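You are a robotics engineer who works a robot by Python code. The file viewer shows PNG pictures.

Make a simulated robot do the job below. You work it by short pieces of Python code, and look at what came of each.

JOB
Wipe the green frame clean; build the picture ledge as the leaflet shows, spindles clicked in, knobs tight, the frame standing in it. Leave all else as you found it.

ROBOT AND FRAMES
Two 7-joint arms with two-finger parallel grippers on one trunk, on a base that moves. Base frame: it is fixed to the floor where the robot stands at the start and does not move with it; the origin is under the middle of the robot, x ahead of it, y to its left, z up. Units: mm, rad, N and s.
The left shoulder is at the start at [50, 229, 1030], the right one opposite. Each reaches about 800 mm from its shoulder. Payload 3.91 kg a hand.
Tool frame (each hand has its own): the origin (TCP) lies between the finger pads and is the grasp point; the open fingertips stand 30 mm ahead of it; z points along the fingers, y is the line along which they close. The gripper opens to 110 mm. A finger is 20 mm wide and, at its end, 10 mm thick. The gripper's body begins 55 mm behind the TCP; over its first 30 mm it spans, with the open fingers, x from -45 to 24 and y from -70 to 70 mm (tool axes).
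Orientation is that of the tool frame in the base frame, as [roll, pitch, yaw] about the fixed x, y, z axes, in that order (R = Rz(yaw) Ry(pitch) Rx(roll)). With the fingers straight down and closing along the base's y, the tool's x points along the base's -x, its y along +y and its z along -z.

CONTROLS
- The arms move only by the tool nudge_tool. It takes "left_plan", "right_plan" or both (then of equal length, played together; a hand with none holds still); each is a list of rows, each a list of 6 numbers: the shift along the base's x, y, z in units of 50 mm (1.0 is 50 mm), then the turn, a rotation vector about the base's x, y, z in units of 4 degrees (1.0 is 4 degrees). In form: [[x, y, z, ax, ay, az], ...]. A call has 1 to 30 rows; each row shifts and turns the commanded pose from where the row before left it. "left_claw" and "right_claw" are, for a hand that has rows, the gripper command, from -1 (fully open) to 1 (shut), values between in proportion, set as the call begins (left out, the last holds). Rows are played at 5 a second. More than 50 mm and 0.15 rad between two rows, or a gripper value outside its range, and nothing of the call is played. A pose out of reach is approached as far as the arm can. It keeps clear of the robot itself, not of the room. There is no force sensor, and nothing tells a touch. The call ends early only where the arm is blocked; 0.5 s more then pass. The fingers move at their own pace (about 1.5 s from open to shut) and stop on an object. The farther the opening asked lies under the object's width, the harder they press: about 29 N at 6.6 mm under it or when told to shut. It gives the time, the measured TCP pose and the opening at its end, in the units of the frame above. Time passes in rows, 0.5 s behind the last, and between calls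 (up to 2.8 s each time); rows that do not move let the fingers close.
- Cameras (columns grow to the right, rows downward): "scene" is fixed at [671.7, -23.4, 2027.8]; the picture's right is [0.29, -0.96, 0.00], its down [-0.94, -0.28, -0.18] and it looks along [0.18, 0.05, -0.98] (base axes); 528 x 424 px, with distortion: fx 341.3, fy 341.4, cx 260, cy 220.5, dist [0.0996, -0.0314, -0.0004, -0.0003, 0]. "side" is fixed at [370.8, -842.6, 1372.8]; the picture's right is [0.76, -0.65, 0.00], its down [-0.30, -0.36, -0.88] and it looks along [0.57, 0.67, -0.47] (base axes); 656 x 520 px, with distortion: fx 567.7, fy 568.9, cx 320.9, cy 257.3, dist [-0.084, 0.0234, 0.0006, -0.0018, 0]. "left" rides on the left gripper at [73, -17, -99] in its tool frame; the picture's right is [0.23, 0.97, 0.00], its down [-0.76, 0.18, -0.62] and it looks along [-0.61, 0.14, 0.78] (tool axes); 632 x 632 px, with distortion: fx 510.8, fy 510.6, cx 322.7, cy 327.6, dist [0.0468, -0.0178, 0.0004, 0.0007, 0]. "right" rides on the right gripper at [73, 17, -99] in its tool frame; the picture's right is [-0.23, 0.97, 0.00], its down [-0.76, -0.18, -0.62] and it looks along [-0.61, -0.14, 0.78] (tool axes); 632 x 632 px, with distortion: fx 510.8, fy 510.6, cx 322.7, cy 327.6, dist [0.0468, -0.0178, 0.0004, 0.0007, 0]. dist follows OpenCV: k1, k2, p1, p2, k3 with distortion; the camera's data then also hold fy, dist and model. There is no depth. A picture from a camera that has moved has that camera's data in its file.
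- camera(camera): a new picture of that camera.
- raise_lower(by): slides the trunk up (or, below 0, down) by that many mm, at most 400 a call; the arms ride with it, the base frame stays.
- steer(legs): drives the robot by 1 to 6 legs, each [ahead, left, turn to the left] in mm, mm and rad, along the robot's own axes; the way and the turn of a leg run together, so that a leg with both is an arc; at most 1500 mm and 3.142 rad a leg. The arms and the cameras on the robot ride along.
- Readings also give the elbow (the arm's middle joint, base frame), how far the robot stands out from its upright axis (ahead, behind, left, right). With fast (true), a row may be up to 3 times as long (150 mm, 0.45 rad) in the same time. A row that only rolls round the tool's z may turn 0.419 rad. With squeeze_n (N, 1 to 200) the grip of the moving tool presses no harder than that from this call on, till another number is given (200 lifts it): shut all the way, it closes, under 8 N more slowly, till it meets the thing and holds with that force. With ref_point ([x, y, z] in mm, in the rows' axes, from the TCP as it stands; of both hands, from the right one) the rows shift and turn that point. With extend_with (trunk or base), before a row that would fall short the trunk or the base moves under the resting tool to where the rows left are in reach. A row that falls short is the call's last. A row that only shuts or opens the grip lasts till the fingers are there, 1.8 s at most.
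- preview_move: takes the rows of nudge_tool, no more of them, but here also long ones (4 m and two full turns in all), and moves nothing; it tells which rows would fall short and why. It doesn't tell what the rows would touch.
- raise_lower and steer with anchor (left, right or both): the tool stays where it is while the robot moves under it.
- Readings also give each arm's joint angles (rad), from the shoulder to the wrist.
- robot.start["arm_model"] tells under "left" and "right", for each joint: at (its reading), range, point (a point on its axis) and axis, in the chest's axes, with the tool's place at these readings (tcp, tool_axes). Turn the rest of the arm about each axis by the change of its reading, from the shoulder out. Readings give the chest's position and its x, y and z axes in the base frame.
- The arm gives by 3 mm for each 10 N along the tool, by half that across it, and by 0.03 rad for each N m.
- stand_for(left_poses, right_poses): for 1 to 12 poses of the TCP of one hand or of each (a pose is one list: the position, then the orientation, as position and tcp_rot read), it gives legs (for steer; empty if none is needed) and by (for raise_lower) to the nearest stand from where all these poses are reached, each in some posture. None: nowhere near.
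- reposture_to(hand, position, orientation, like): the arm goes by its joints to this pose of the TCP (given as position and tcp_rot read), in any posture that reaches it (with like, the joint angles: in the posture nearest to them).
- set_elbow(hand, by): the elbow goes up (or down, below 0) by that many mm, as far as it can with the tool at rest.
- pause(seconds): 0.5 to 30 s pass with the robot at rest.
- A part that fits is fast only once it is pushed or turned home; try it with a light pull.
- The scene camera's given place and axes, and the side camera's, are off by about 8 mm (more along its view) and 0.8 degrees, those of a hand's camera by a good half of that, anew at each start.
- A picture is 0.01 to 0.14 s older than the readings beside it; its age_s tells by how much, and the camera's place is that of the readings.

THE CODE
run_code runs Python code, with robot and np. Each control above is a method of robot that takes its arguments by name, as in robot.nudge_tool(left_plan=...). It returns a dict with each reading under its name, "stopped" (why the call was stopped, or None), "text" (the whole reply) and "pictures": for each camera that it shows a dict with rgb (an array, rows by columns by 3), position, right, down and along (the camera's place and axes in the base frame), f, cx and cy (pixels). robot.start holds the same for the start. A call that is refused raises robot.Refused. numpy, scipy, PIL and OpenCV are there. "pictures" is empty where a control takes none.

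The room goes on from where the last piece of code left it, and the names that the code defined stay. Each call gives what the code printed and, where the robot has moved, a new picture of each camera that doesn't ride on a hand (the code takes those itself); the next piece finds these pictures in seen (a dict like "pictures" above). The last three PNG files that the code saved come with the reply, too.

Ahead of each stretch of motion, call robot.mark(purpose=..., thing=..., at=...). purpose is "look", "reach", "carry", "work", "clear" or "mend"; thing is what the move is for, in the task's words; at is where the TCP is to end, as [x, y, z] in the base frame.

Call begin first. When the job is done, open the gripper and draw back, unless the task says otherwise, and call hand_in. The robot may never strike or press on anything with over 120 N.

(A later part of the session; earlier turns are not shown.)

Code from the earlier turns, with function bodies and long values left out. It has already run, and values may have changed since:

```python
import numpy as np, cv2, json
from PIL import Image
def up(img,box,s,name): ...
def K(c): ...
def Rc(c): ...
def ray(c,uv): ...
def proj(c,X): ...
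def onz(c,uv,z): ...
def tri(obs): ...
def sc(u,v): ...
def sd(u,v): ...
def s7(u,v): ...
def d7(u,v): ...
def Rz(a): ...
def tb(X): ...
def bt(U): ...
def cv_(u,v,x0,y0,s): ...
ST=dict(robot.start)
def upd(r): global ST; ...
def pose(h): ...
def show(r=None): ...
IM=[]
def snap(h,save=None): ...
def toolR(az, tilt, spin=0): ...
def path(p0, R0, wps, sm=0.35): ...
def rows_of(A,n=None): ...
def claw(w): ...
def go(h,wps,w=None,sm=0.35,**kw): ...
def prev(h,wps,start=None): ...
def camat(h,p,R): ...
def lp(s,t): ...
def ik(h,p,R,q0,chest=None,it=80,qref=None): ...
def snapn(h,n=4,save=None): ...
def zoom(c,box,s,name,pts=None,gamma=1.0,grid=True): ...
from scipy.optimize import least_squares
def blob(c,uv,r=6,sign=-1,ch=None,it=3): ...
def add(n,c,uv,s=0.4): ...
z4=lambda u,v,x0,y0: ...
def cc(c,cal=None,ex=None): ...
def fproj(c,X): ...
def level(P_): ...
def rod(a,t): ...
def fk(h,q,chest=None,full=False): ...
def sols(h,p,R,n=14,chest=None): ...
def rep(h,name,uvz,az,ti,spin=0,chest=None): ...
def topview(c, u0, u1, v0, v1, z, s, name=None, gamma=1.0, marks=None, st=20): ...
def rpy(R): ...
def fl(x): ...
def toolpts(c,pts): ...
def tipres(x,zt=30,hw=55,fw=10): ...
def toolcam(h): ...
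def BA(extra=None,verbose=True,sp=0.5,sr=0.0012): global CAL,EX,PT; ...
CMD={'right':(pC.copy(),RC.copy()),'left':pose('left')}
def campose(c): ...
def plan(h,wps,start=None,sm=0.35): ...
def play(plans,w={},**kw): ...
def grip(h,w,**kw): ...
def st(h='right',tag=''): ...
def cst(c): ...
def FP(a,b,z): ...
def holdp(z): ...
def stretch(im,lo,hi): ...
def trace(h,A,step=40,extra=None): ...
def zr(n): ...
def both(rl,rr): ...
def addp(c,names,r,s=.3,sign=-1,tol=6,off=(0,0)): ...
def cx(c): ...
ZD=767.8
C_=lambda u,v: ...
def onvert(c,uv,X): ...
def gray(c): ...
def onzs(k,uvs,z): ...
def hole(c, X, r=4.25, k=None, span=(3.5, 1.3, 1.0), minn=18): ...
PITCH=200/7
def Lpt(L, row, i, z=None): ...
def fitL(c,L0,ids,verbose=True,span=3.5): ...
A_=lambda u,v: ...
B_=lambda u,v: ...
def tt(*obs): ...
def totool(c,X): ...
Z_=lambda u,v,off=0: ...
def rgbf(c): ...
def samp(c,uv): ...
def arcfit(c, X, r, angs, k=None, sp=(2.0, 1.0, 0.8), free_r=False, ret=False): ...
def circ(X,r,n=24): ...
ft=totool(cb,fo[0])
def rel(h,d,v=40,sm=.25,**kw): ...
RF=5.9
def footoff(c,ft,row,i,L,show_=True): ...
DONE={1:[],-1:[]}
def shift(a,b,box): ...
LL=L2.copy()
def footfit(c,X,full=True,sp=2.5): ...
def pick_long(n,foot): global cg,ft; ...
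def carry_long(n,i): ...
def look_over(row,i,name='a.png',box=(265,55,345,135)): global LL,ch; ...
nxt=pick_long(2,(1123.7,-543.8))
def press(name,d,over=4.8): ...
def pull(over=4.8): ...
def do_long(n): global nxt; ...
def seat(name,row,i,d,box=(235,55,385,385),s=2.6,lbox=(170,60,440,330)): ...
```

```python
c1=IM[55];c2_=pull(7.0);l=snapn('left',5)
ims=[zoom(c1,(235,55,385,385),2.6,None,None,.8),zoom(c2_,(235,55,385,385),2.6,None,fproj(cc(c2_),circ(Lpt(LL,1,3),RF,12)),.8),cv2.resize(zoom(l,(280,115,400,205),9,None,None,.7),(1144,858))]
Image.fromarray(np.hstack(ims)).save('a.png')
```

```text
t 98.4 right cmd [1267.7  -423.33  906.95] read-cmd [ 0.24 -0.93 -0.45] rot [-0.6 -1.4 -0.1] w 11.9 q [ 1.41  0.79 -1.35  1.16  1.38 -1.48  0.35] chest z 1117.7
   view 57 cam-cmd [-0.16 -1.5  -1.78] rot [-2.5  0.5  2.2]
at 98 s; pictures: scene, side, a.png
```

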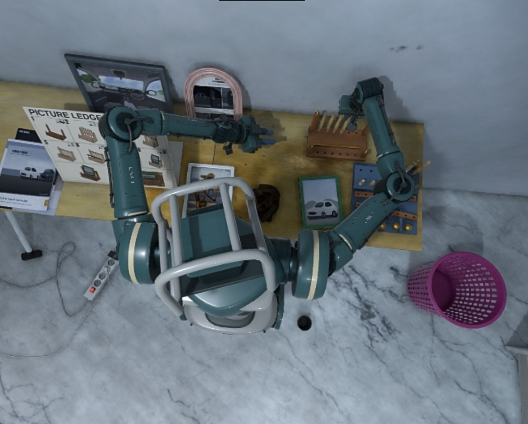

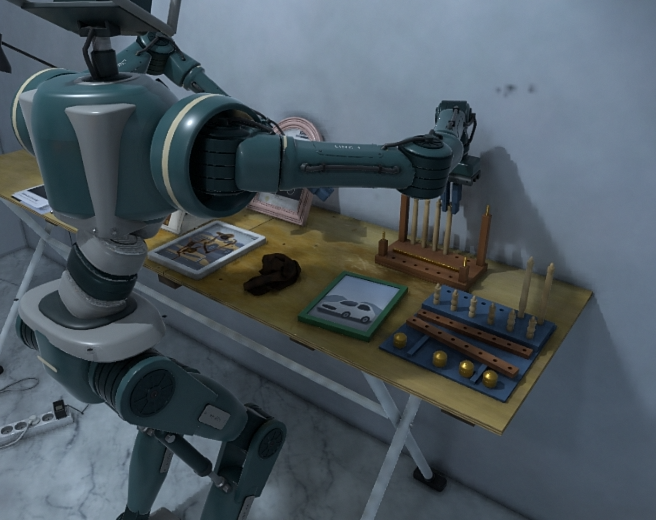

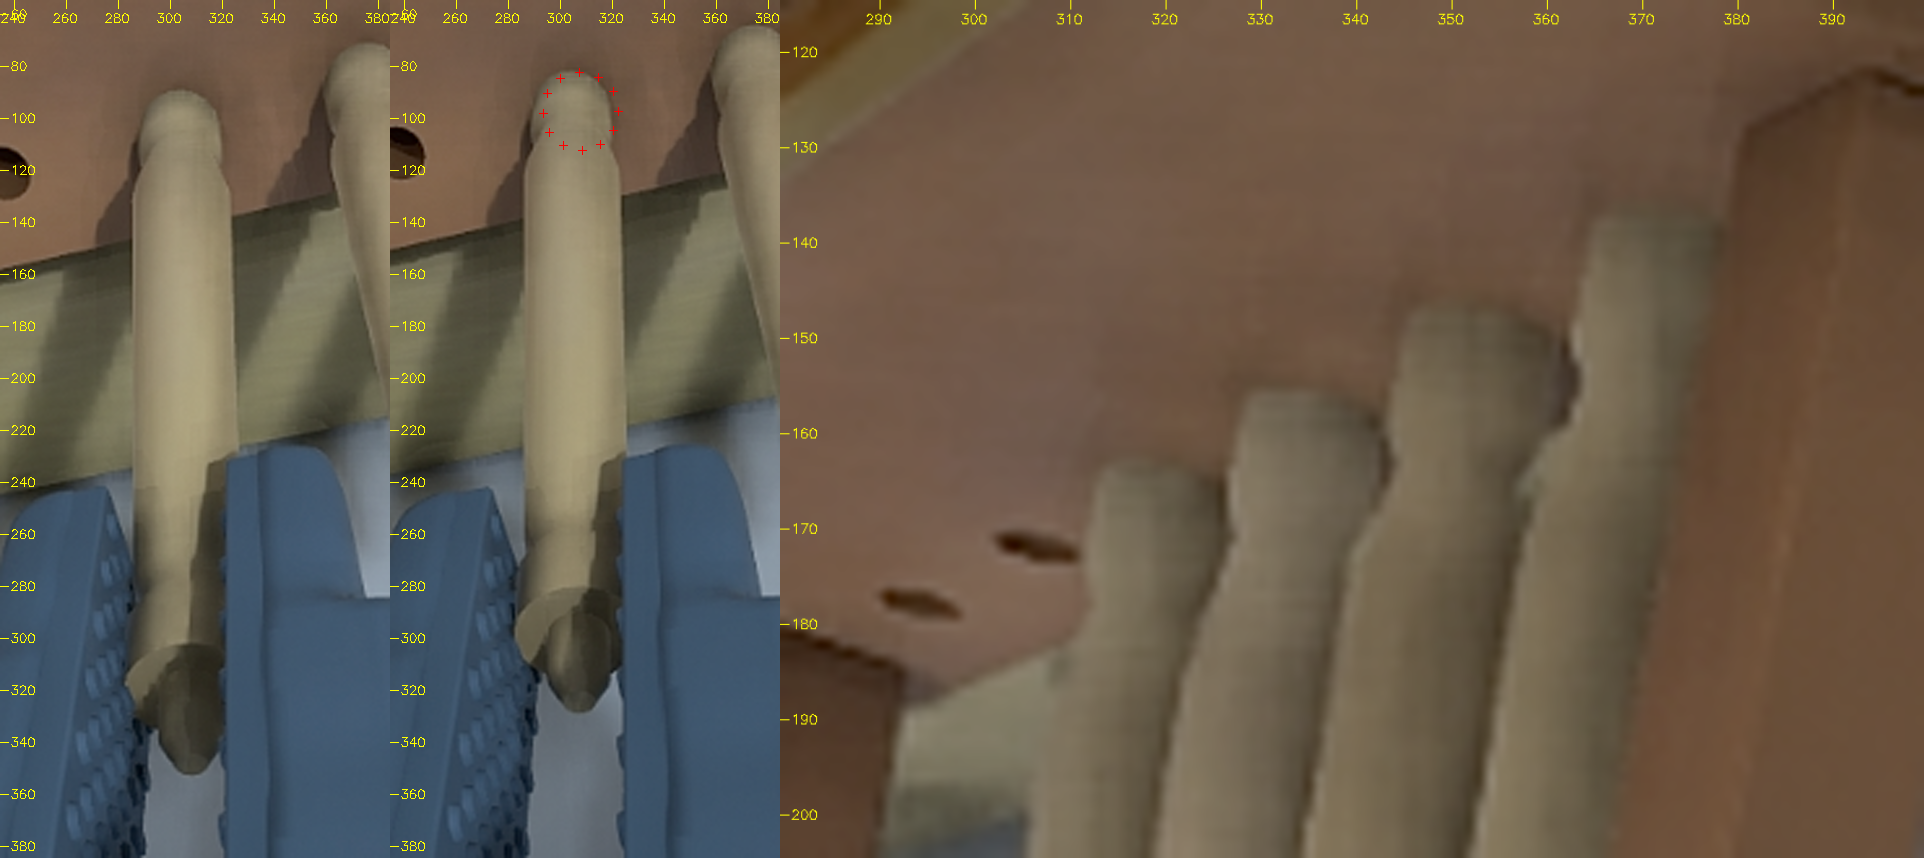

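```python
DONE[1]=[0,1,2,3]
def seat(name,row,i,d,box=(235,55,385,385),s=2.6,lbox=(270,115,400,205)):
    c1,fz=press(name,d)
    defl=((pose('right')[0]+campose(c1)[0])/2-CMD['right'][0])[2]
    ims=[zoom(c1,box,s,None,None,.8)]
    if fz<2.2:
        c2_=pull(float(np.clip(defl+.8,4,8)));p,R=campose(c2_)
        ims.append(zoom(c2_,box,s,None,fproj(cc(c2_),circ(Lpt(LL,row,i),RF,12)),.8))
    l=snapn('left',4);z_=zoom(l,lbox,7,None,None,.7);H_=ims[0].shape[0];ims.append(cv2.resize(z_,(z_.shape[1]*H_//z_.shape[0],H_)))
    Image.fromarray(np.hstack(ims)).save('a.png');return fz
def do_long(n):
    global nxt
    i=n-1
    robot.mark(purpose='clear',thing=f'long spindle {n-1}',at=fl(CMD['right'][0]+[0,0,40]))
    nxt=pick_long(n,nxt+[.8,0])
    assert 10<ST['right_width']<11.6 and abs(ft[1])<1.5
    carry_long(n,i)
    d,im,d2=look_over(1,i,'b.png');print(d2)
    if np.abs(d-d2).max()<.7 and np.abs(d[:2]).max()<2.5:
        fz=seat(f'long spindle {n}',1,i,(d+d2)/2+[-.3,0,0])
        if fz<2.2: DONE[1].append(i)
    else: print('not pressed')
do_long(5)
```

```text
t 101.5 right cmd [1120.19 -654.66  897.7 ] read-cmd [-0.62  0.14  0.9 ] rot [-0.6 -1.4  0.9] w 19.8 q [ 1.31  1.39 -1.35  1.29  1.55 -1.38 -0.11] chest z 1117.6
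   view 59 cam-cmd [-0.52 -0.37  0.74] rot [-4.5 -1.1  2.1]
 width 10.9 foot [1123.02 -656.36  768.5 ] 0.074 tool [ 14.91  -0.75 129.13]
 next [1122.92 -694.98  768.5 ] 0.049
 t 105.1 right cmd [1266.9  -452.01  911.5 ] read-cmd [-0.07  0.2  -1.1 ] rot [-1.6 -3.4  0.8] w 10.9 q [ 1.41  0.82 -1.34  1.12  1.38 -1.49  0.28] chest z 1119.3
   view 60 cam-cmd [-0.57  0.3  -1.27] rot [-2.2  0.8  1.2]
 L [1225.13 -410.19] yaw -0.0026 [(1, 5, [-0.0, 0.0], np.float64(4.22))]
 foot [1269.13 -452.42  780.29] 0.064 tool [ 15.21  -0.44 129.08] | hole arc [1270.34 -452.75  767.8 ] 0.089 | by row [1270.01 -453.17  767.8 ]
 needed [  1.21  -0.33 -12.49]
[  0.88  -0.75 -12.49]
 t 106.5 right cmd [1267.64 -452.55  894.21] read-cmd [0.28 0.61 3.79] rot [ 1.6 -3.4  1.2] w 10.9 q [ 1.38  0.81 -1.33  1.1   1.38 -1.46  0.27] chest z 1119.2
   view 61 cam-cmd [0.09 0.13 4.74] rot [-0.3  0.2  1.3]
 foot above deck 1.21
 t 107.9 right cmd [1267.64 -452.55  905.88] read-cmd [ 0.53 -0.67 -2.48] rot [-1.6 -0.4  0.8] w 12.3 q [ 1.4   0.81 -1.36  1.1   1.39 -1.46  0.27] chest z 1121.1
   view 62 cam-cmd [ 1.43 -1.32 -1.63] rot [-4.7  2.3  2.1]
at 108 s; pictures: scene, side, b.png
```

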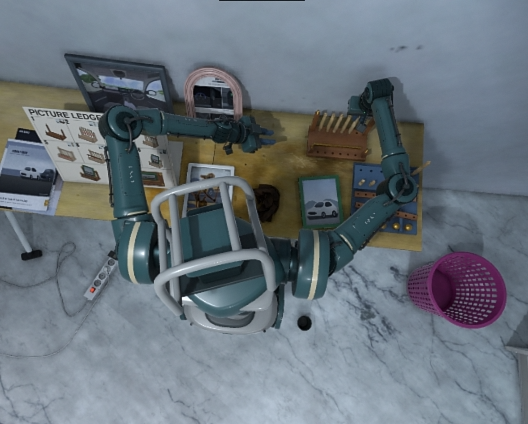

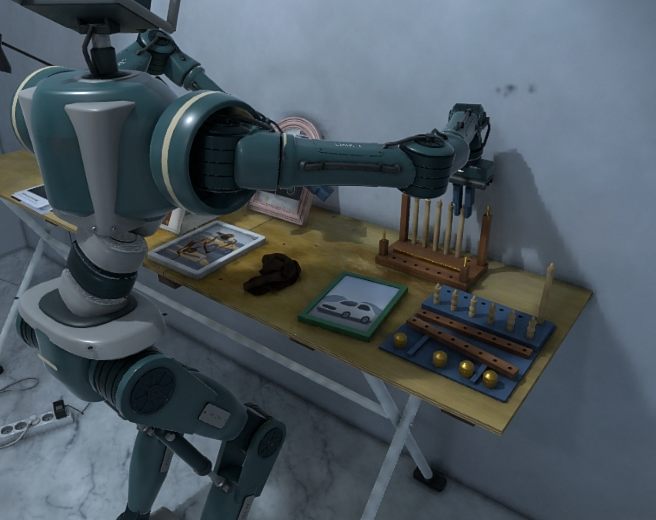

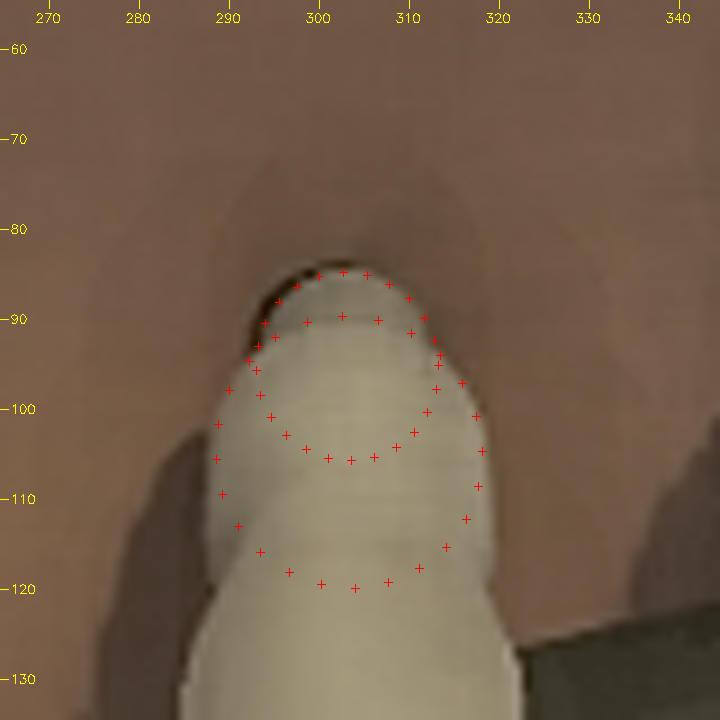

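View /workdir/runs/start0/a.png

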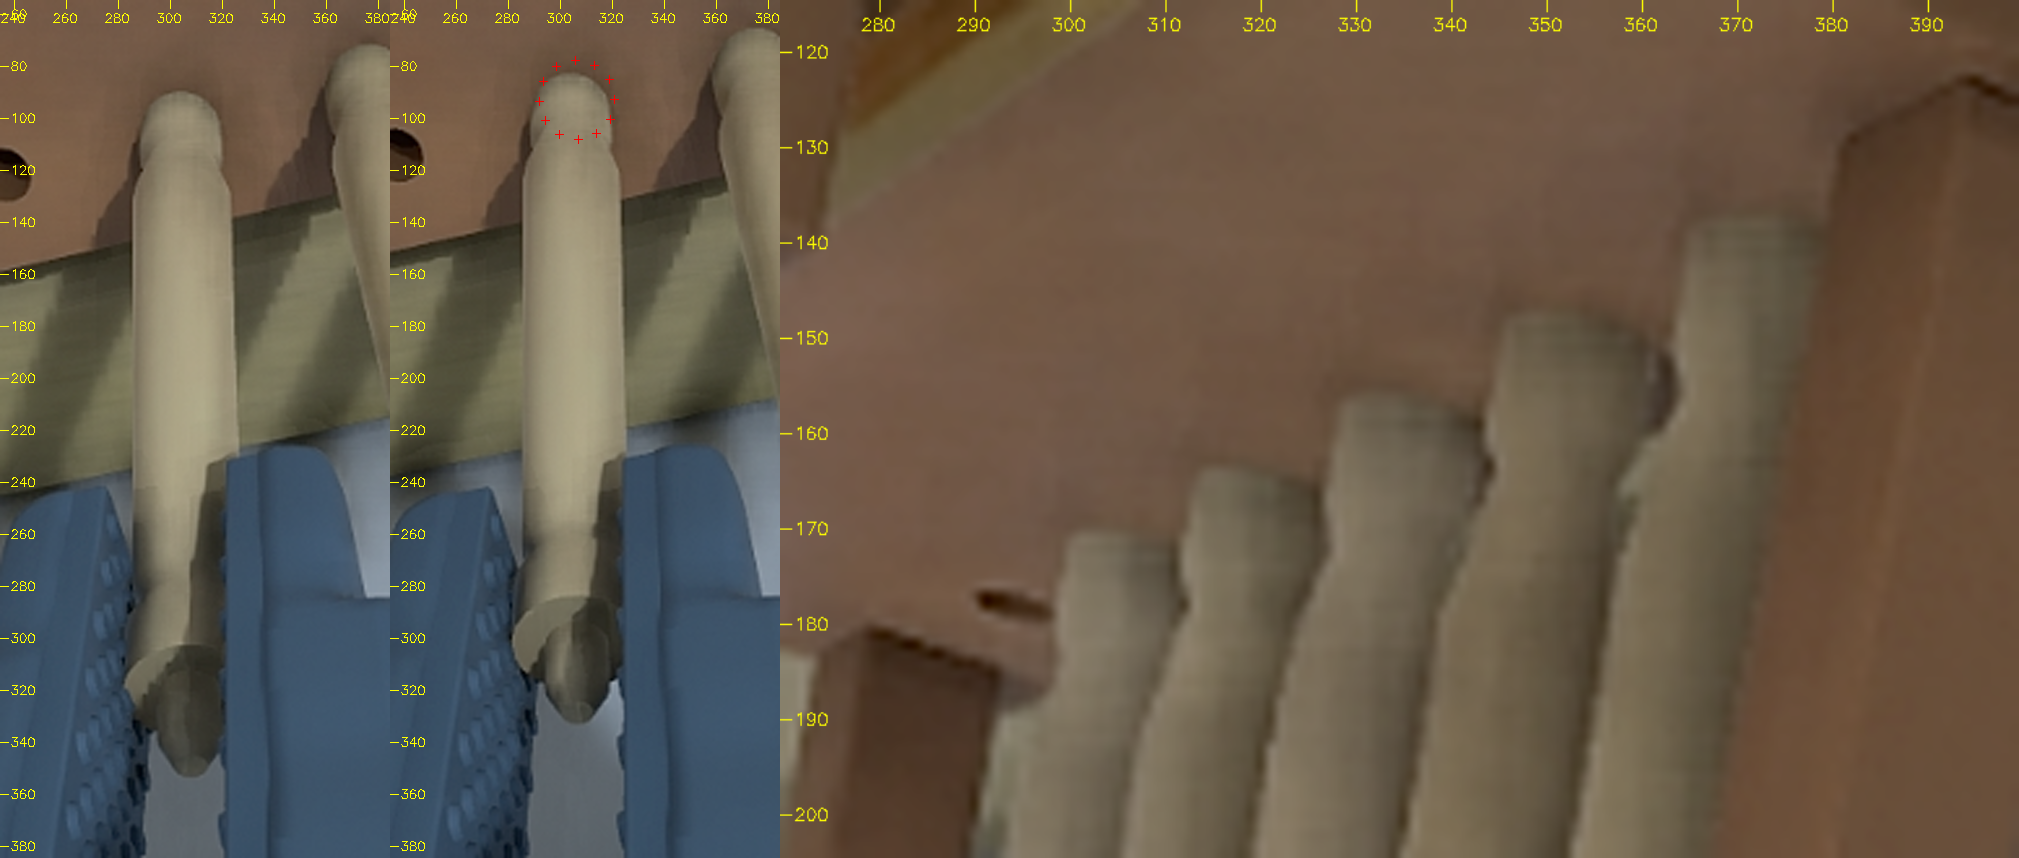

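```python
print(DONE,nxt)
def carry_long(n,i):
    h=tb(Lpt(LL,1,i));p=tb(CMD['right'][0]);t=np.array([h[0]-2.2+(ft[0]-15.68),h[1]+.3,914.5])
    robot.mark(purpose='carry',thing=f'long spindle {n}',at=fl(bt(t)))
    w=[(bt([p[0],p[1],928]),None,80),(bt([p[0]+8,p[1]+.3*(t[1]-p[1]),985]),None,190),(bt([1205,t[1]+2,985]),None,220),(bt([t[0]-4,t[1],950]),None,200),(bt([t[0],t[1],933]),None,100),(bt(t),None,55)]
    go('right',w,sm=.3);st()
robot.mark(purpose='clear',thing='long spindle 5',at=fl(CMD['right'][0]+[0,0,40]))
pick_long(6,np.array([1122.6,-694.6]))
assert 10<ST['right_width']<11.6 and abs(ft[1])<1.5
carry_long(6,5)
d,im,d2=look_over(1,5,'b.png')
for j in(4,3,2):
    f=footfit(ch,Lpt(LL,1,j),True,2);print(j,tb(f[0]),round(f[2],3),'->',tb(f[0]+Lpt(LL,1,5)-Lpt(LL,1,j)))
Image.fromarray(ch['rgb']).save('a.png')
```

```text
{1: [0, 1, 2, 3, 4], -1: []} [1122.92 -694.98]
 t 111.0 right cmd [1121.  -692.9  897.7] read-cmd [2.7  1.67 0.2 ] rot [-1.6 -0.4  0.8] w 19.7 q [ 1.3   1.34 -1.33  1.1   1.56 -1.39 -0.25] chest z 1120.6
   view 64 cam-cmd [ 1.92  1.16 -0.43] rot [-4.8  2.   0.9]
 width 10.9 foot [1122.55 -693.21  768.5 ] 0.047 tool [ 18.03  -0.85 127.51]
 t 114.8 right cmd [1270.09 -481.44  914.5 ] read-cmd [ 1.77 -0.22 -1.9 ] rot [-1.6  1.6  3.8] w 10.7 q [ 1.41  0.82 -1.33  1.02  1.39 -1.49  0.18] chest z 1121.9
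   view 65 cam-cmd [ 1.55 -0.06  0.39] rot [-3.4  1.5  2.6]
 foot [1271.22 -482.31  786.11] 0.047 tool [ 18.15  -0.36 127.49] | hole arc [1271.83 -482.08  767.8 ] 0.048 | by row None
 needed [  0.6    0.22 -18.31]
4 [1271.87 -453.2   767.8 ] 0.053 -> [1271.8  -481.77  767.8 ]
3 [1271.95 -424.79  767.8 ] 0.095 -> [1271.8  -481.94  767.8 ]
2 [1272.14 -396.18  767.8 ] 0.11 -> [1271.92 -481.89  767.8 ]
at 115 s; pictures: scene, side, b.png, a.png
```

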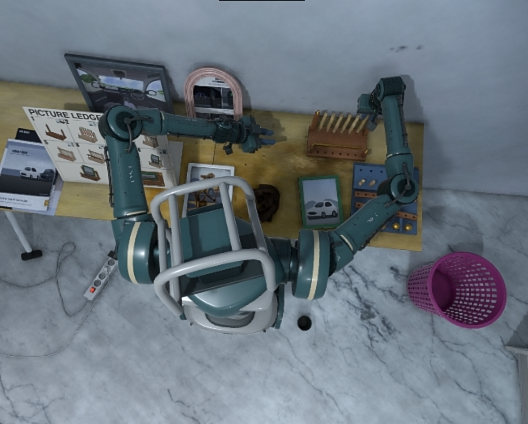

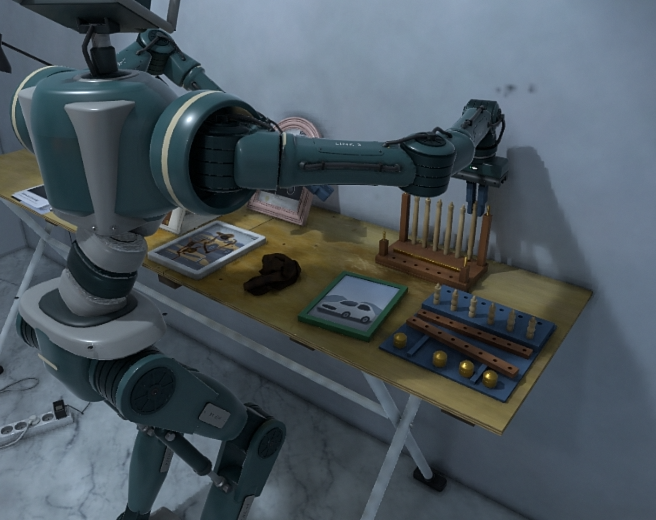

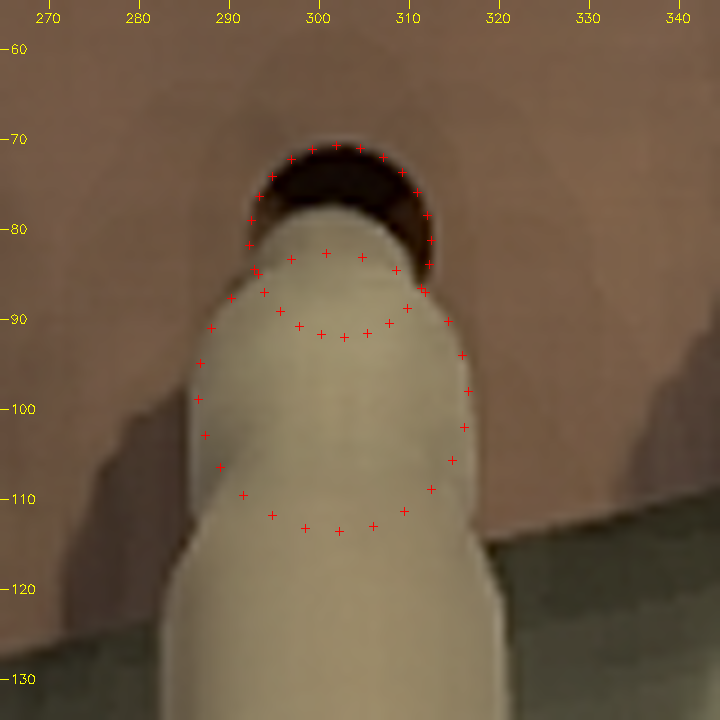

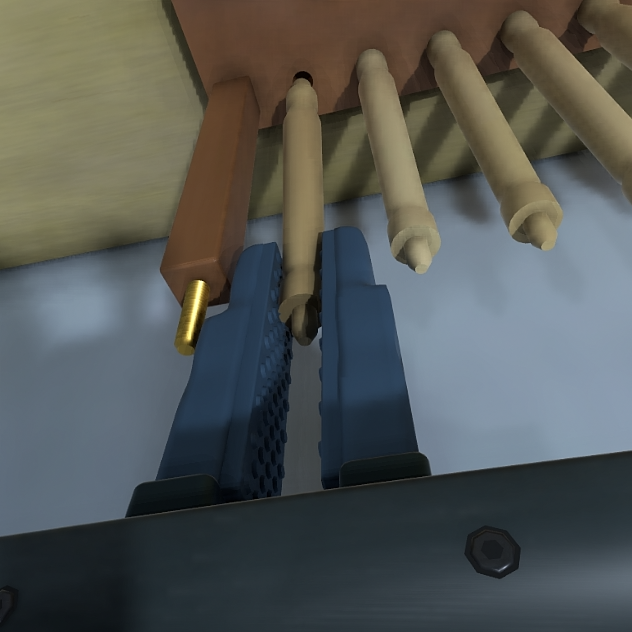

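```python
LL=np.array([1226.6,-410.4,-.0026])
seat('long spindle 6',1,5,[.2,.3,-17.6],lbox=(270,125,370,205))
```

```text
t 116.4 right cmd [1270.29 -481.14  892.1 ] read-cmd [0.66 0.49 5.3 ] rot [-0.4  0.6  2.9] w 10.7 q [ 1.38  0.82 -1.32  1.01  1.38 -1.45  0.17] chest z 1121.9
   view 66 cam-cmd [ 1.1  -1.02  5.17] rot [-3.3  0.5  2.3]
 foot above deck 0.70
 t 118.2 right cmd [1270.29 -481.14  904.74] read-cmd [ 0.73 -0.14 -0.54] rot [-1.6 -1.4  3.8] w 11.8 q [ 1.39  0.82 -1.32  1.03  1.38 -1.47  0.18] chest z 1122.0
   view 67 cam-cmd [ 0.13 -1.41 -1.74] rot [-3.8 -0.8  2.8]
at 118 s; pictures: scene, side, a.png
```

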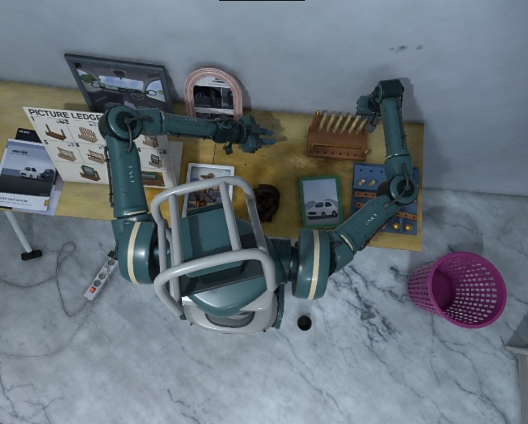

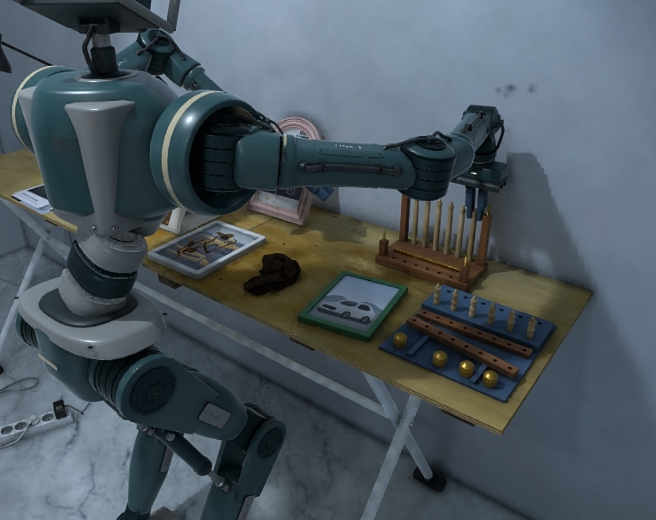

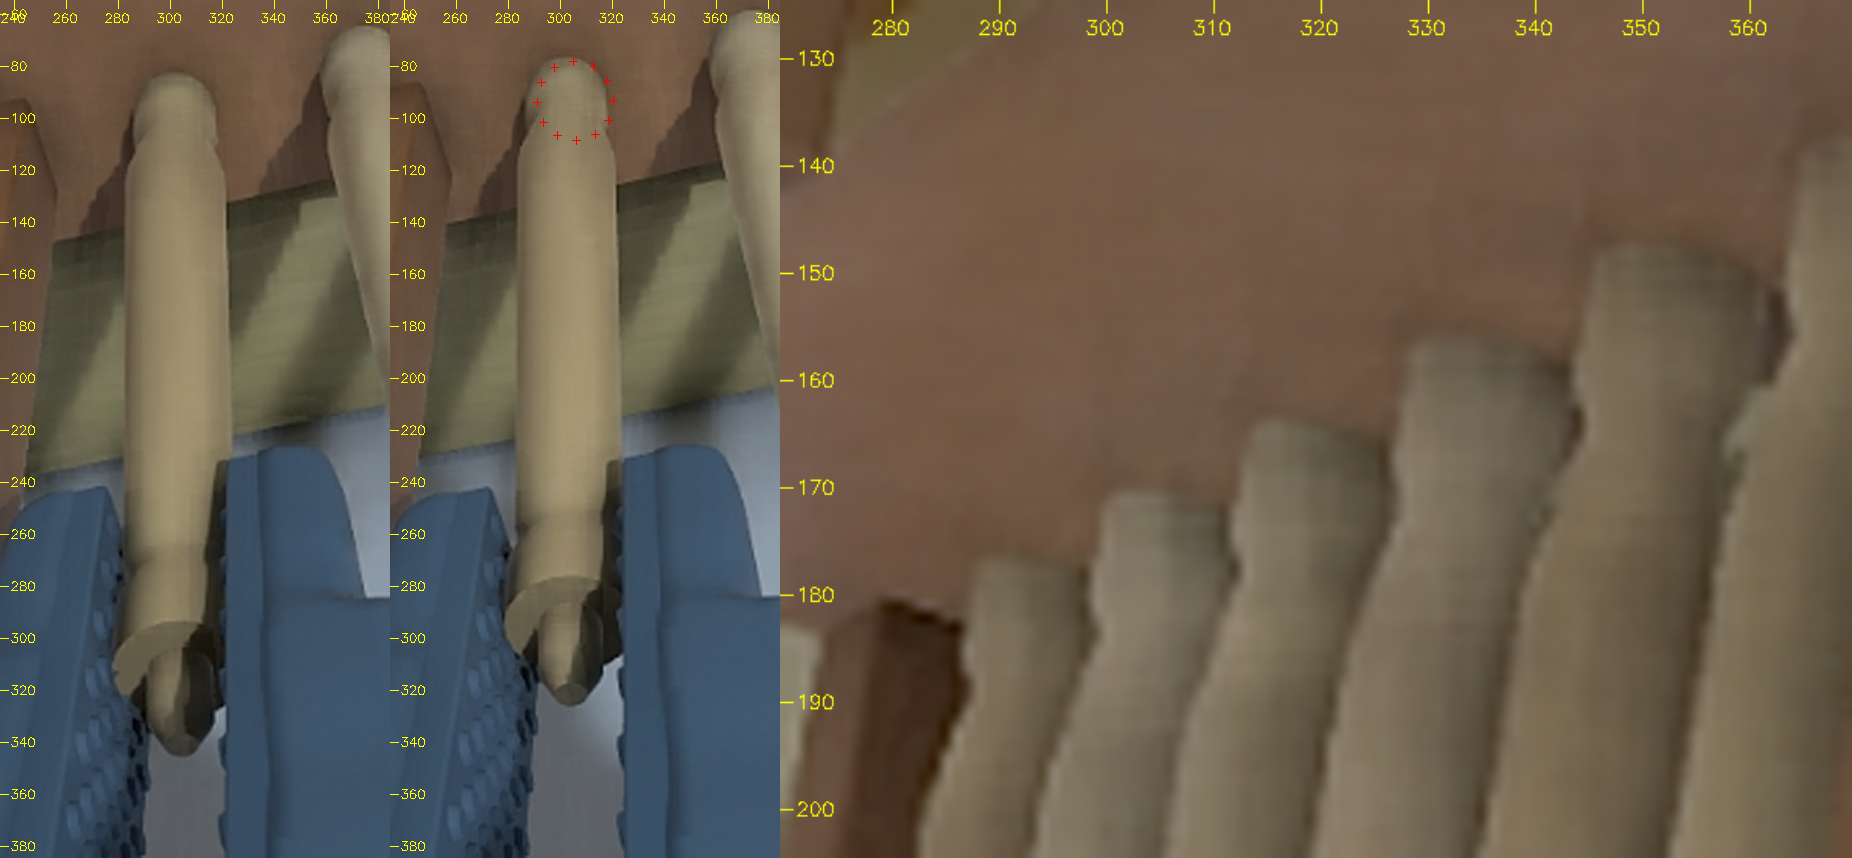

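```python
DONE[1]=list(range(6))
p=tb(CMD['right'][0])
robot.mark(purpose='clear',thing='long spindle 6',at=fl(bt([p[0]-5,p[1],955])))
go('right',[(bt([p[0],p[1],940]),None,110),(bt([p[0]-12,p[1],962]),None,150)],w=19,sm=.2,squeeze_n=200);st()
c20=snapn('right',4);cst(c20)
RR=toolR(-90,0)
robot.mark(purpose='reach',thing='back rail',at=fl(bt([1027,-600,786])))
go('right',[(bt([1150,-510,965]),toolR(-40,4),200,42),(bt([1012,-540,920]),RR,200,42)],w=76);st()
c21=snapn('right',6,'a.png');cst(c21)
topview(c21,880,1100,-730,-470,762,5,'b.png',.9)
```

```text
t 119.4 right cmd [1258.29 -481.14  962.  ] read-cmd [-0.52 -0.04 -1.2 ] rot [-1.6 -1.4  3.8] w 18.8 q [ 1.47  0.87 -1.28  1.11  1.38 -1.59  0.21] chest z 1122.0
   view 69 cam-cmd [ 0.87 -0.84 -1.63] rot [-3.8 -1.6  1.2]
 t 122.4 right cmd [1012. -540.  920.] read-cmd [-0.76  0.28 -0.3 ] rot [ 4.   3.6 -0.4] w 76.2 q [ 1.26  1.65 -1.32  1.95  1.57 -1.51  1.88] chest z 1122.0
   view 70 cam-cmd [-1.76 -0.   -0.61] rot [4.5 6.6 0.7]
at 122 s; pictures: scene, side, a.png, b.png
```

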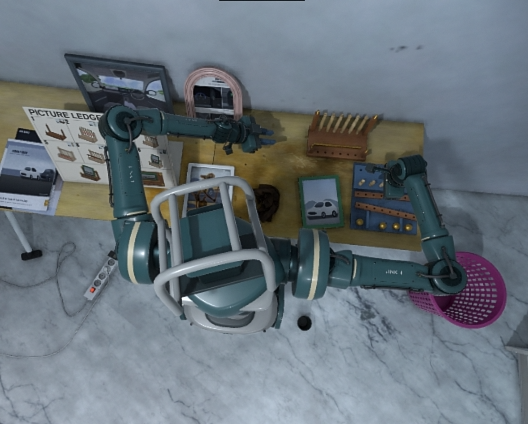

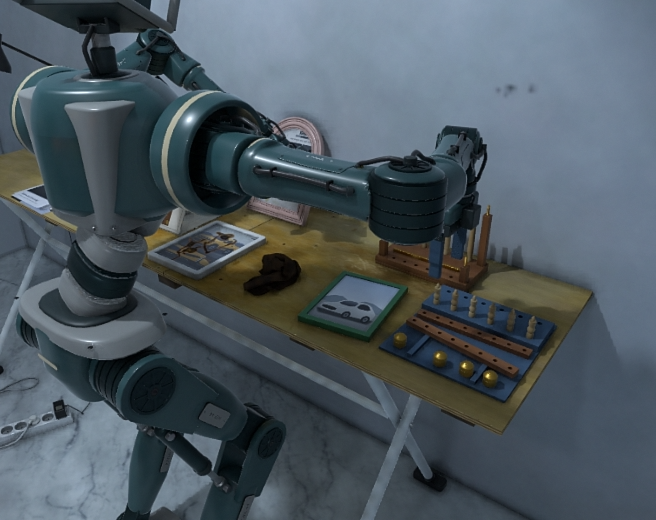

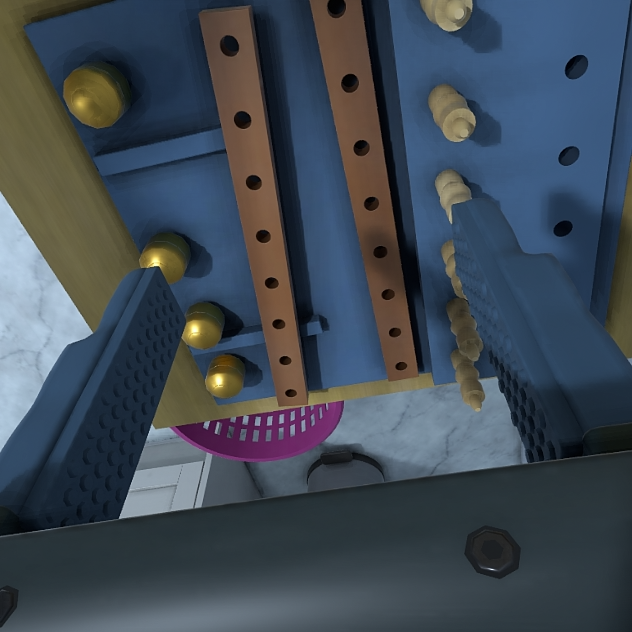

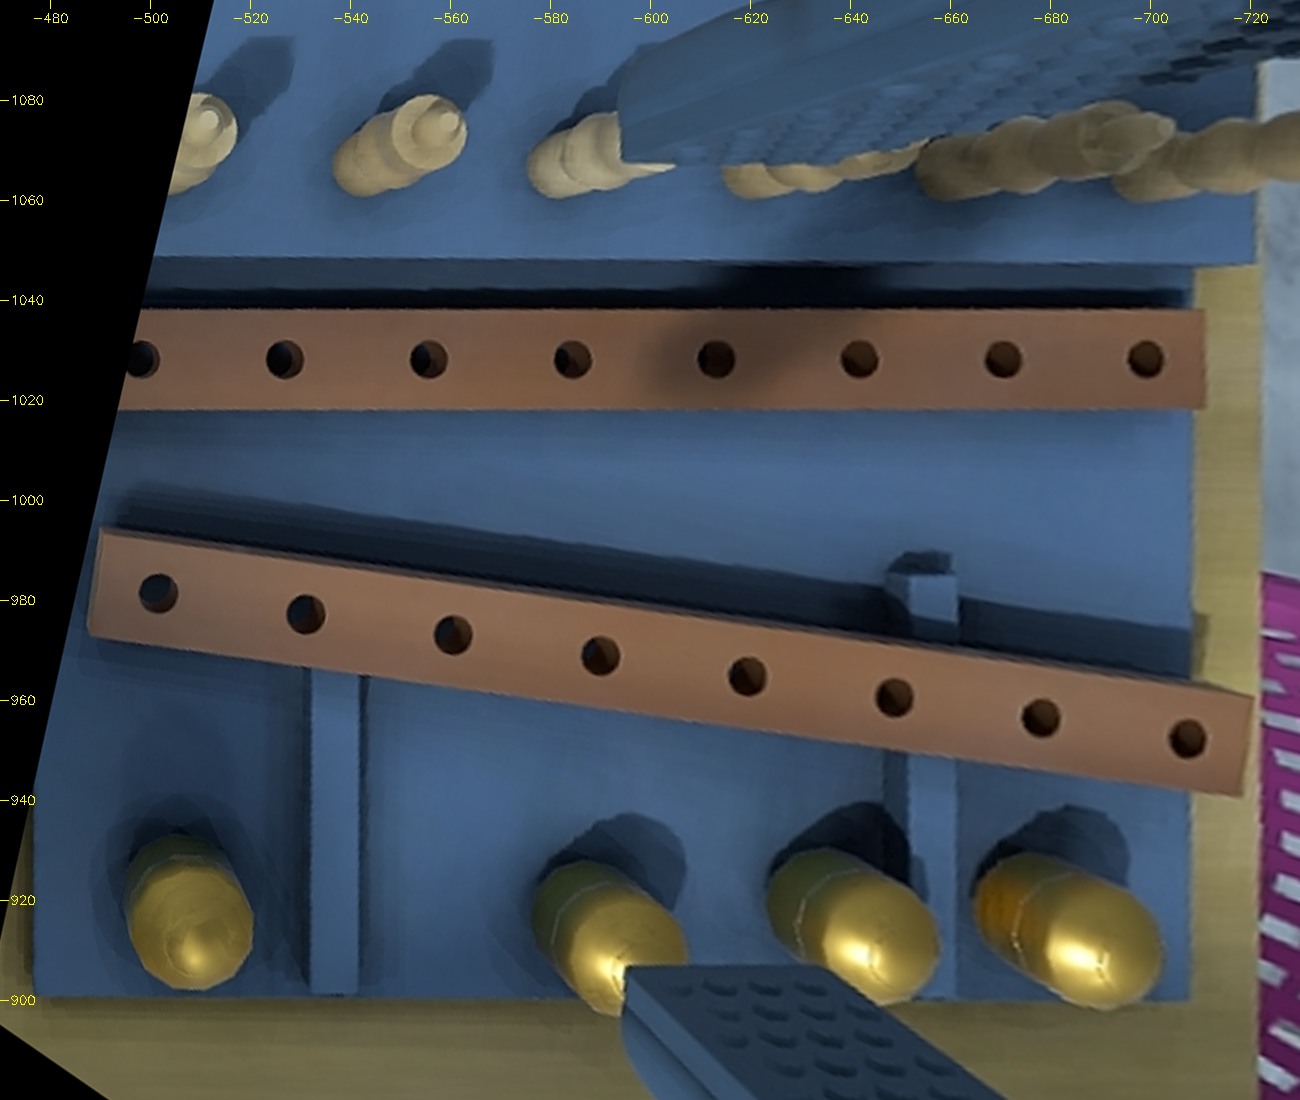

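```python
def railholes(c,ends,z,r=3.7,skip=()):
    out={}
    for j in range(8):
        if j in skip: continue
        X=bt(np.r_[np.array(ends[0])+(np.array(ends[1])-ends[0])*j/7,z]);uv=fproj(cc(c),X)[0]
        if uv.min()<11 or uv.max()>620: continue
        h=hole(c,X,r,span=(2.5,1.2,.9))
        if h and h[2]<.13: out[j]=(fproj(cc(c),h[0])[0],h[1],h[2])
    return out
def railfit(c,H,x0,freepitch=False):
    # x=(u,v,z,yaw,pitch)
    def pts(x,js): return bt(np.array([x[:3]+(3.5-j)*PITCH*np.array([-np.sin(x[3]),np.cos(x[3]),x[4]]) for j in js]))
    js=list(H);uv=np.array([H[j][0] for j in js])
    s=least_squares(lambda x:np.r_[(fproj(cc(c),pts(x,js))-uv).ravel(),(x[4]-x0[4])*(20 if freepitch else 2000)],x0,x_scale=[1,1,1,.01,.01],loss='soft_l1',f_scale=.3)
    return s.x,np.sqrt((s.fun[:-1]**2).mean())
H1=railholes(c21,[(1028.2,-498),(1028.2,-699.2)],762);H2=railholes(c21,[(981.3,-501.5),(952.2,-707.5)],762)
for H,x0 in((H1,[1028,-598,762,0,0]),(H2,[967,-602,768,-.14,0])):
    x,e=railfit(c21,H,np.array(x0,float),True);print(x[:3],'yaw %.4f pitch %.4f rms %.2f'%(x[3],x[4],e),{j:round(float(h[1])*(c21['position'][2]-11-x[2])/(c21['position'][2]-11-762),2) for j,h in H.items()})
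zoom(c21,(40,0,300,180),6,'a.png',gamma=.8)
zoom(c21,(130,210,480,430),4.5,'b.png',gamma=.8)
```

```text
[1028.2  -597.88  763.84] yaw 0.0005 pitch 0.0045 rms 0.06 {1: np.float64(3.77), 2: np.float64(3.75), 3: np.float64(3.75), 4: np.float64(3.74), 5: np.float64(3.74), 6: np.float64(3.68), 7: np.float64(3.61)}
[ 969.37 -599.34  771.89] yaw -0.1410 pitch 0.0040 rms 0.04 {0: np.float64(3.79), 1: np.float64(3.76), 2: np.float64(3.75), 3: np.float64(3.75), 4: np.float64(3.7), 5: np.float64(3.69), 6: np.float64(3.66), 7: np.float64(3.65)}
at 122 s; pictures: a.png, b.png
```

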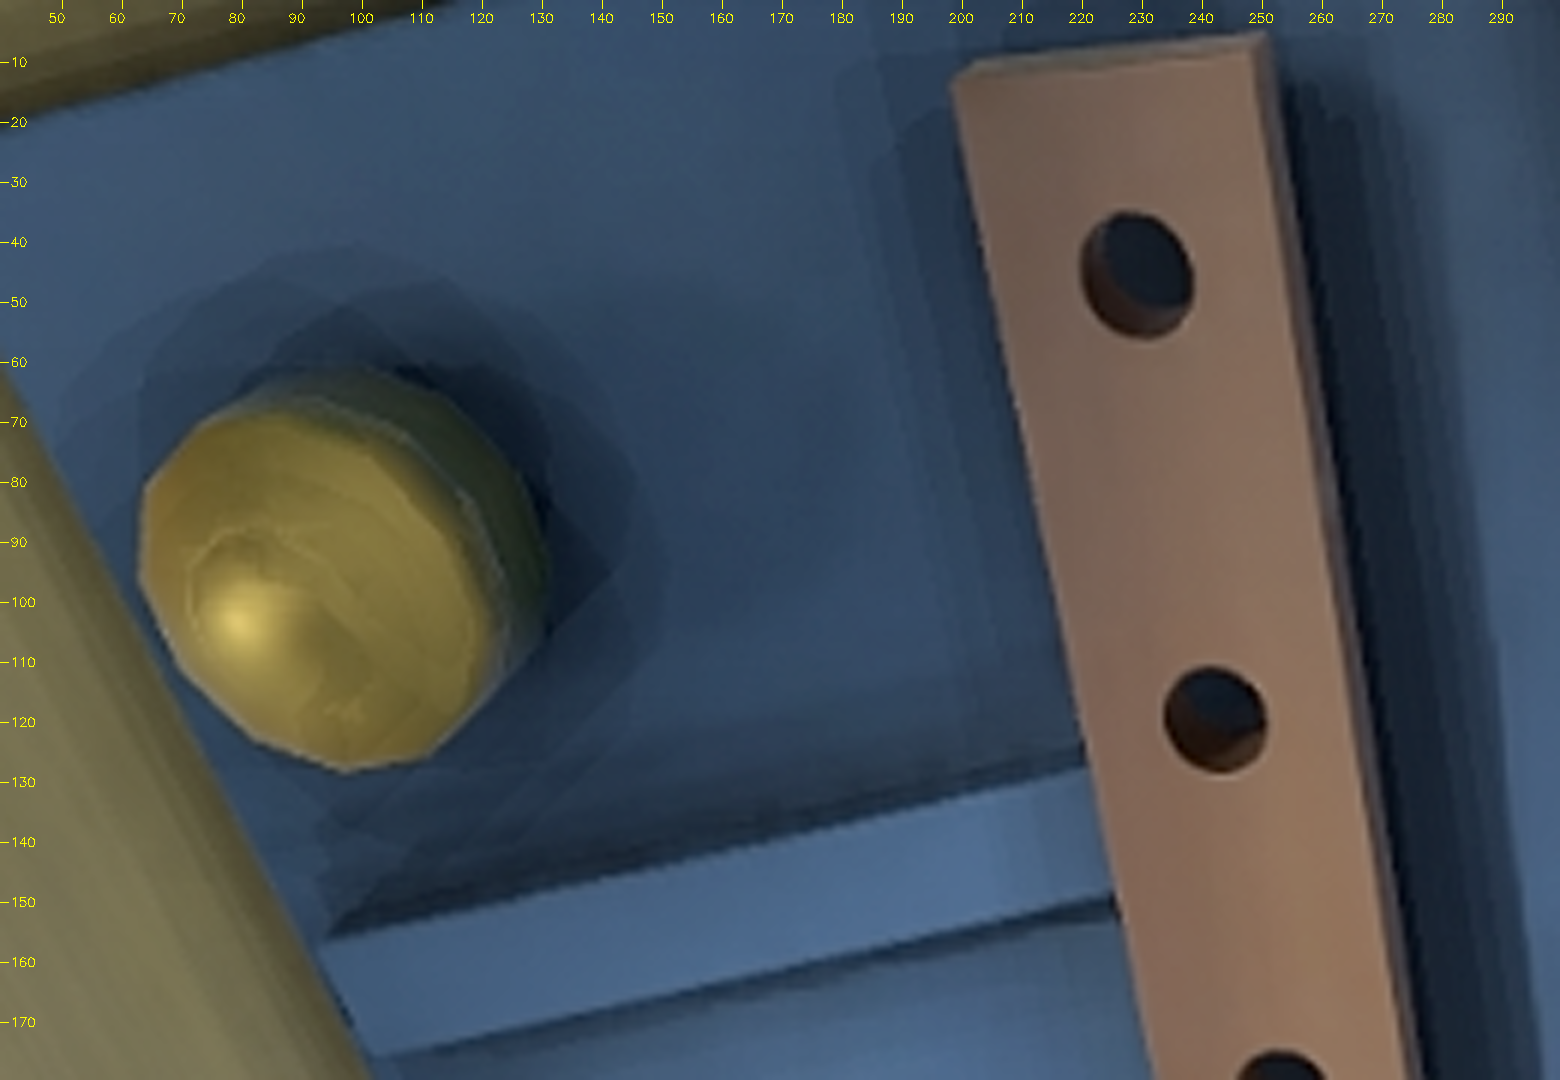

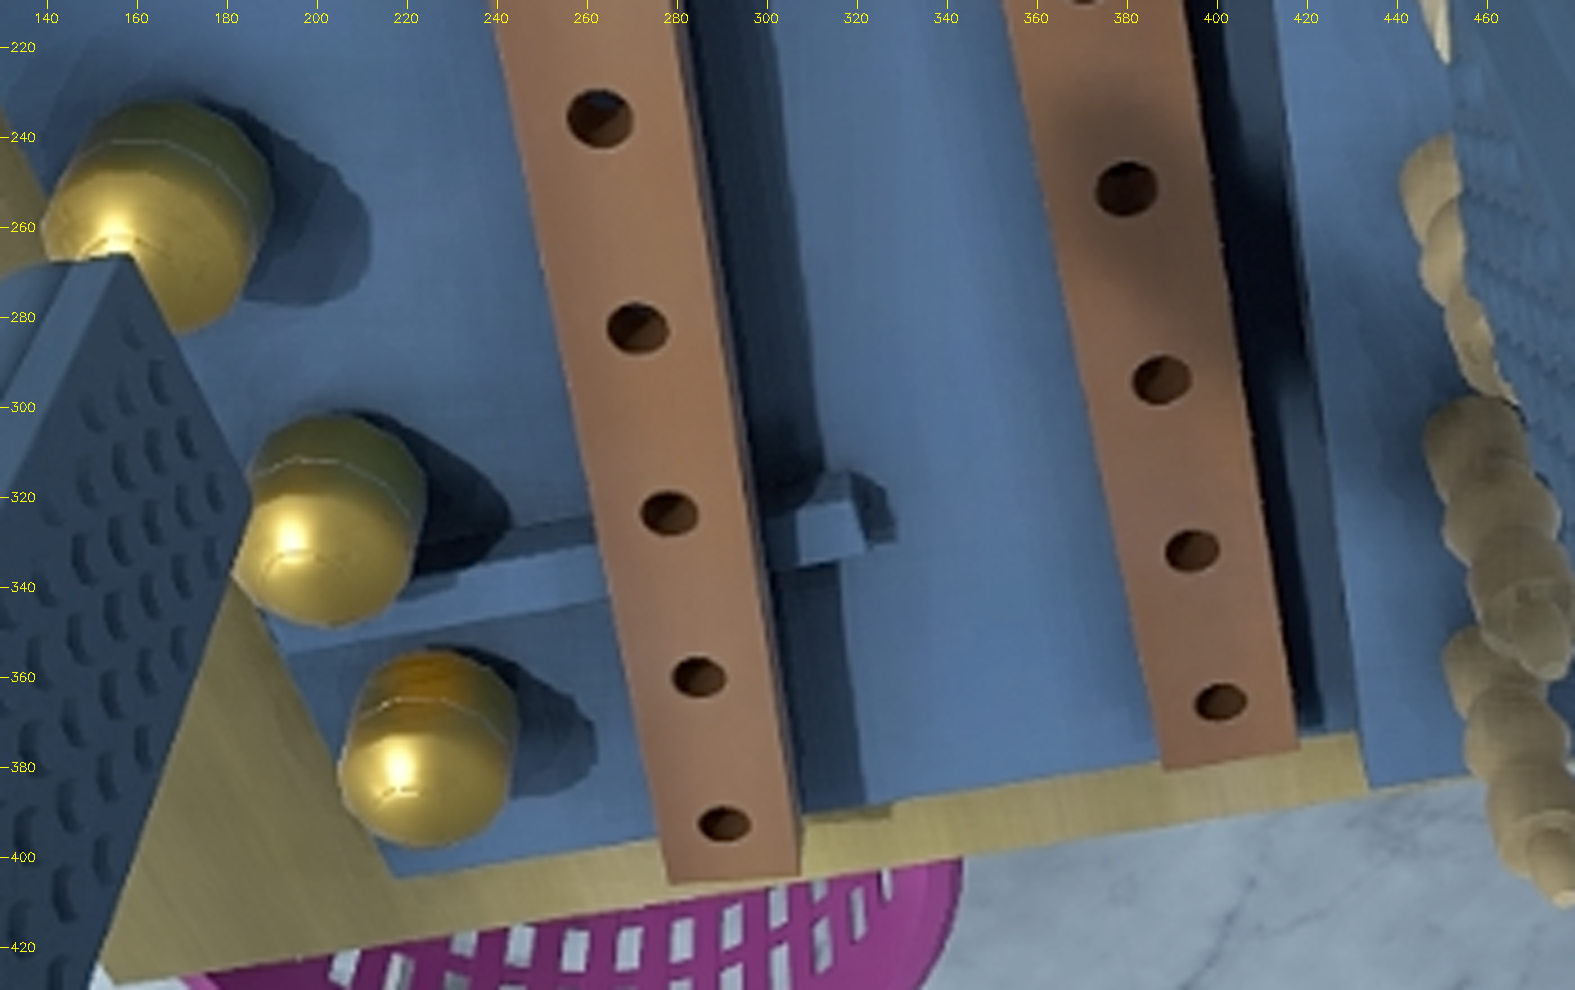

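```python
RA=toolR(-90+np.degrees(-.141),10)
gA=bt([969.4+.8,-599.3,766.7])-21*RA[:,2]
robot.mark(purpose='reach',thing='back rail',at=fl(gA))
go('right',[(gA+[0,0,55],RA,160),(gA,None,75)],w=38);st()
ca=snapn('right',4);cst(ca)
def rail_in(c,x0,skip=(0,1,3,4)):
    e=np.array([-np.sin(x0[3]),np.cos(x0[3])])*100
    H=railholes(c,[x0[:2]+e,x0[:2]-e],x0[2],skip=skip);x,er=railfit(c,H,np.array(x0,float),True)
    print(' rail',x[:3],'yaw %.4f pitch %.4f rms %.2f'%(x[3],x[4],er),list(H));return x,H
xa,_=rail_in(ca,np.array([969.4,-599.3,771.9,-.141,0]),skip=(0,))
print('centre in tool',totool(ca,bt(xa[:3])))
Image.fromarray(ca['rgb']).save('a.png')
```

```text
t 124.5 right cmd [ 970.71 -595.69  787.38] read-cmd [-0.76 -1.23  0.42] rot [ 3.4 -1.1  4.7] w 38.1 q [ 1.05  1.66 -1.57  1.89  1.27 -1.13  2.05] chest z 1119.4
   view 71 cam-cmd [-0.8   0.35 -0.26] rot [4.8 0.2 2.6]
 rail [ 970.65 -599.52  772.04] yaw -0.1426 pitch 0.0039 rms 0.06 [2, 3, 4, 5, 6, 7]
centre in tool [-1.43  1.32 15.55]
at 124 s; pictures: scene, side, a.png
```

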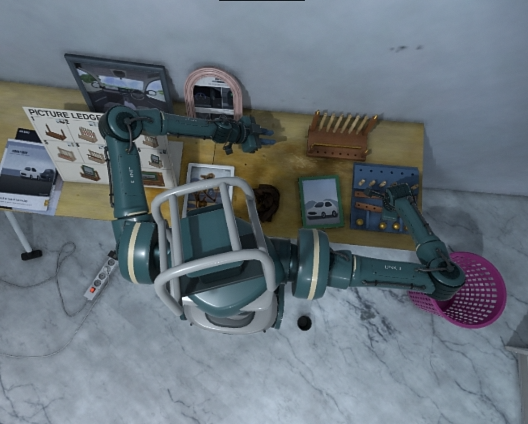

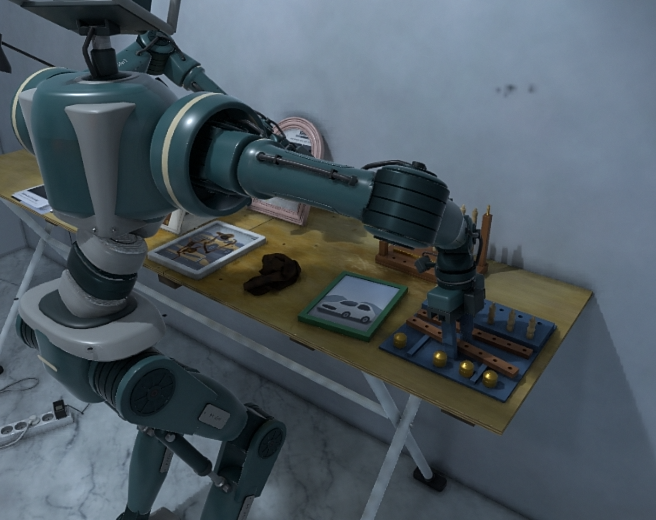

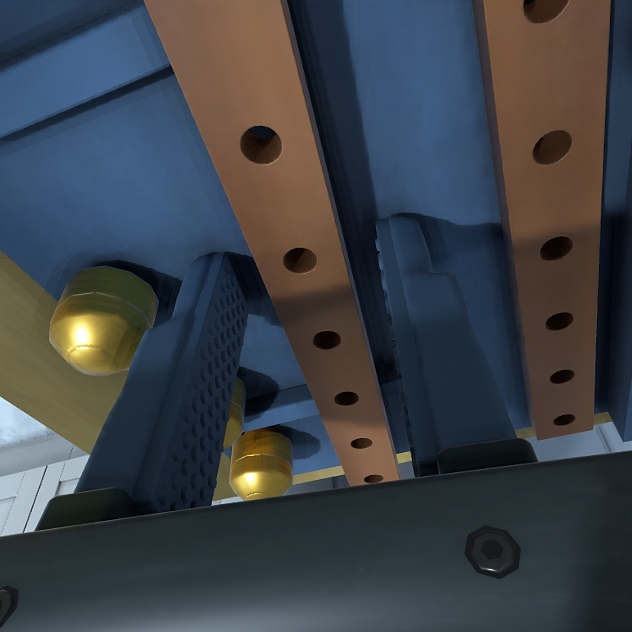

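```python
grip('right',0);st()
cb=snapn('right',4);xb,_=rail_in(cb,xa,skip=(0,1))
rt=totool(cb,bt(xb[:3]));print('centre in tool',rt)
RB=toolR(-90+np.degrees(-.0026),10)
tB=bt([1271.6,-410.5,923.5])-RB@rt
robot.mark(purpose='carry',thing='back rail',at=fl(tB))
p=tb(CMD['right'][0])
go('right',[(bt([p[0],p[1],815]),None,90),(bt([p[0]+15,p[1]+10,870]),None,180),(bt([1140,-470,940]),RB,210),(tB+bt([-35,0,0]),RB,170)]);st()
c22=snapn('right',6);cst(c22);cl6=snapn('left',5)
Image.fromarray(np.hstack([zoom(c22,(0,0,632,632),1.4,None,grid=False),zoom(cl6,(0,0,632,632),1.4,None,gamma=.8,grid=False)])).save('a.png')
```

```text
t 125.2 right cmd [ 970.71 -595.69  787.38] read-cmd [-0.21 -1.04  0.42] rot [ 2.4 -0.9 -2.3] w 19.2 q [ 1.05  1.66 -1.57  1.88  1.27 -1.14  2.05] chest z 1119.4
 rail [ 968.64 -601.35  772.2 ] yaw -0.1429 pitch -0.0011 rms 0.04 [2, 3, 4, 5]
centre in tool [-1.94 -0.54 15.85]
 t 128.5 right cmd [1237.15 -405.84  938.77] read-cmd [1.04 0.1  0.93] rot [ 2.5 -4.5 -5. ] w 19.2 q [ 1.45  0.74 -1.35  1.25  1.29 -1.76  2.05] chest z 1119.9
   view 73 cam-cmd [-0.24 -0.39  0.6 ] rot [ 5.8 -2.1 -3.3]
at 128 s; pictures: scene, side, a.png
```

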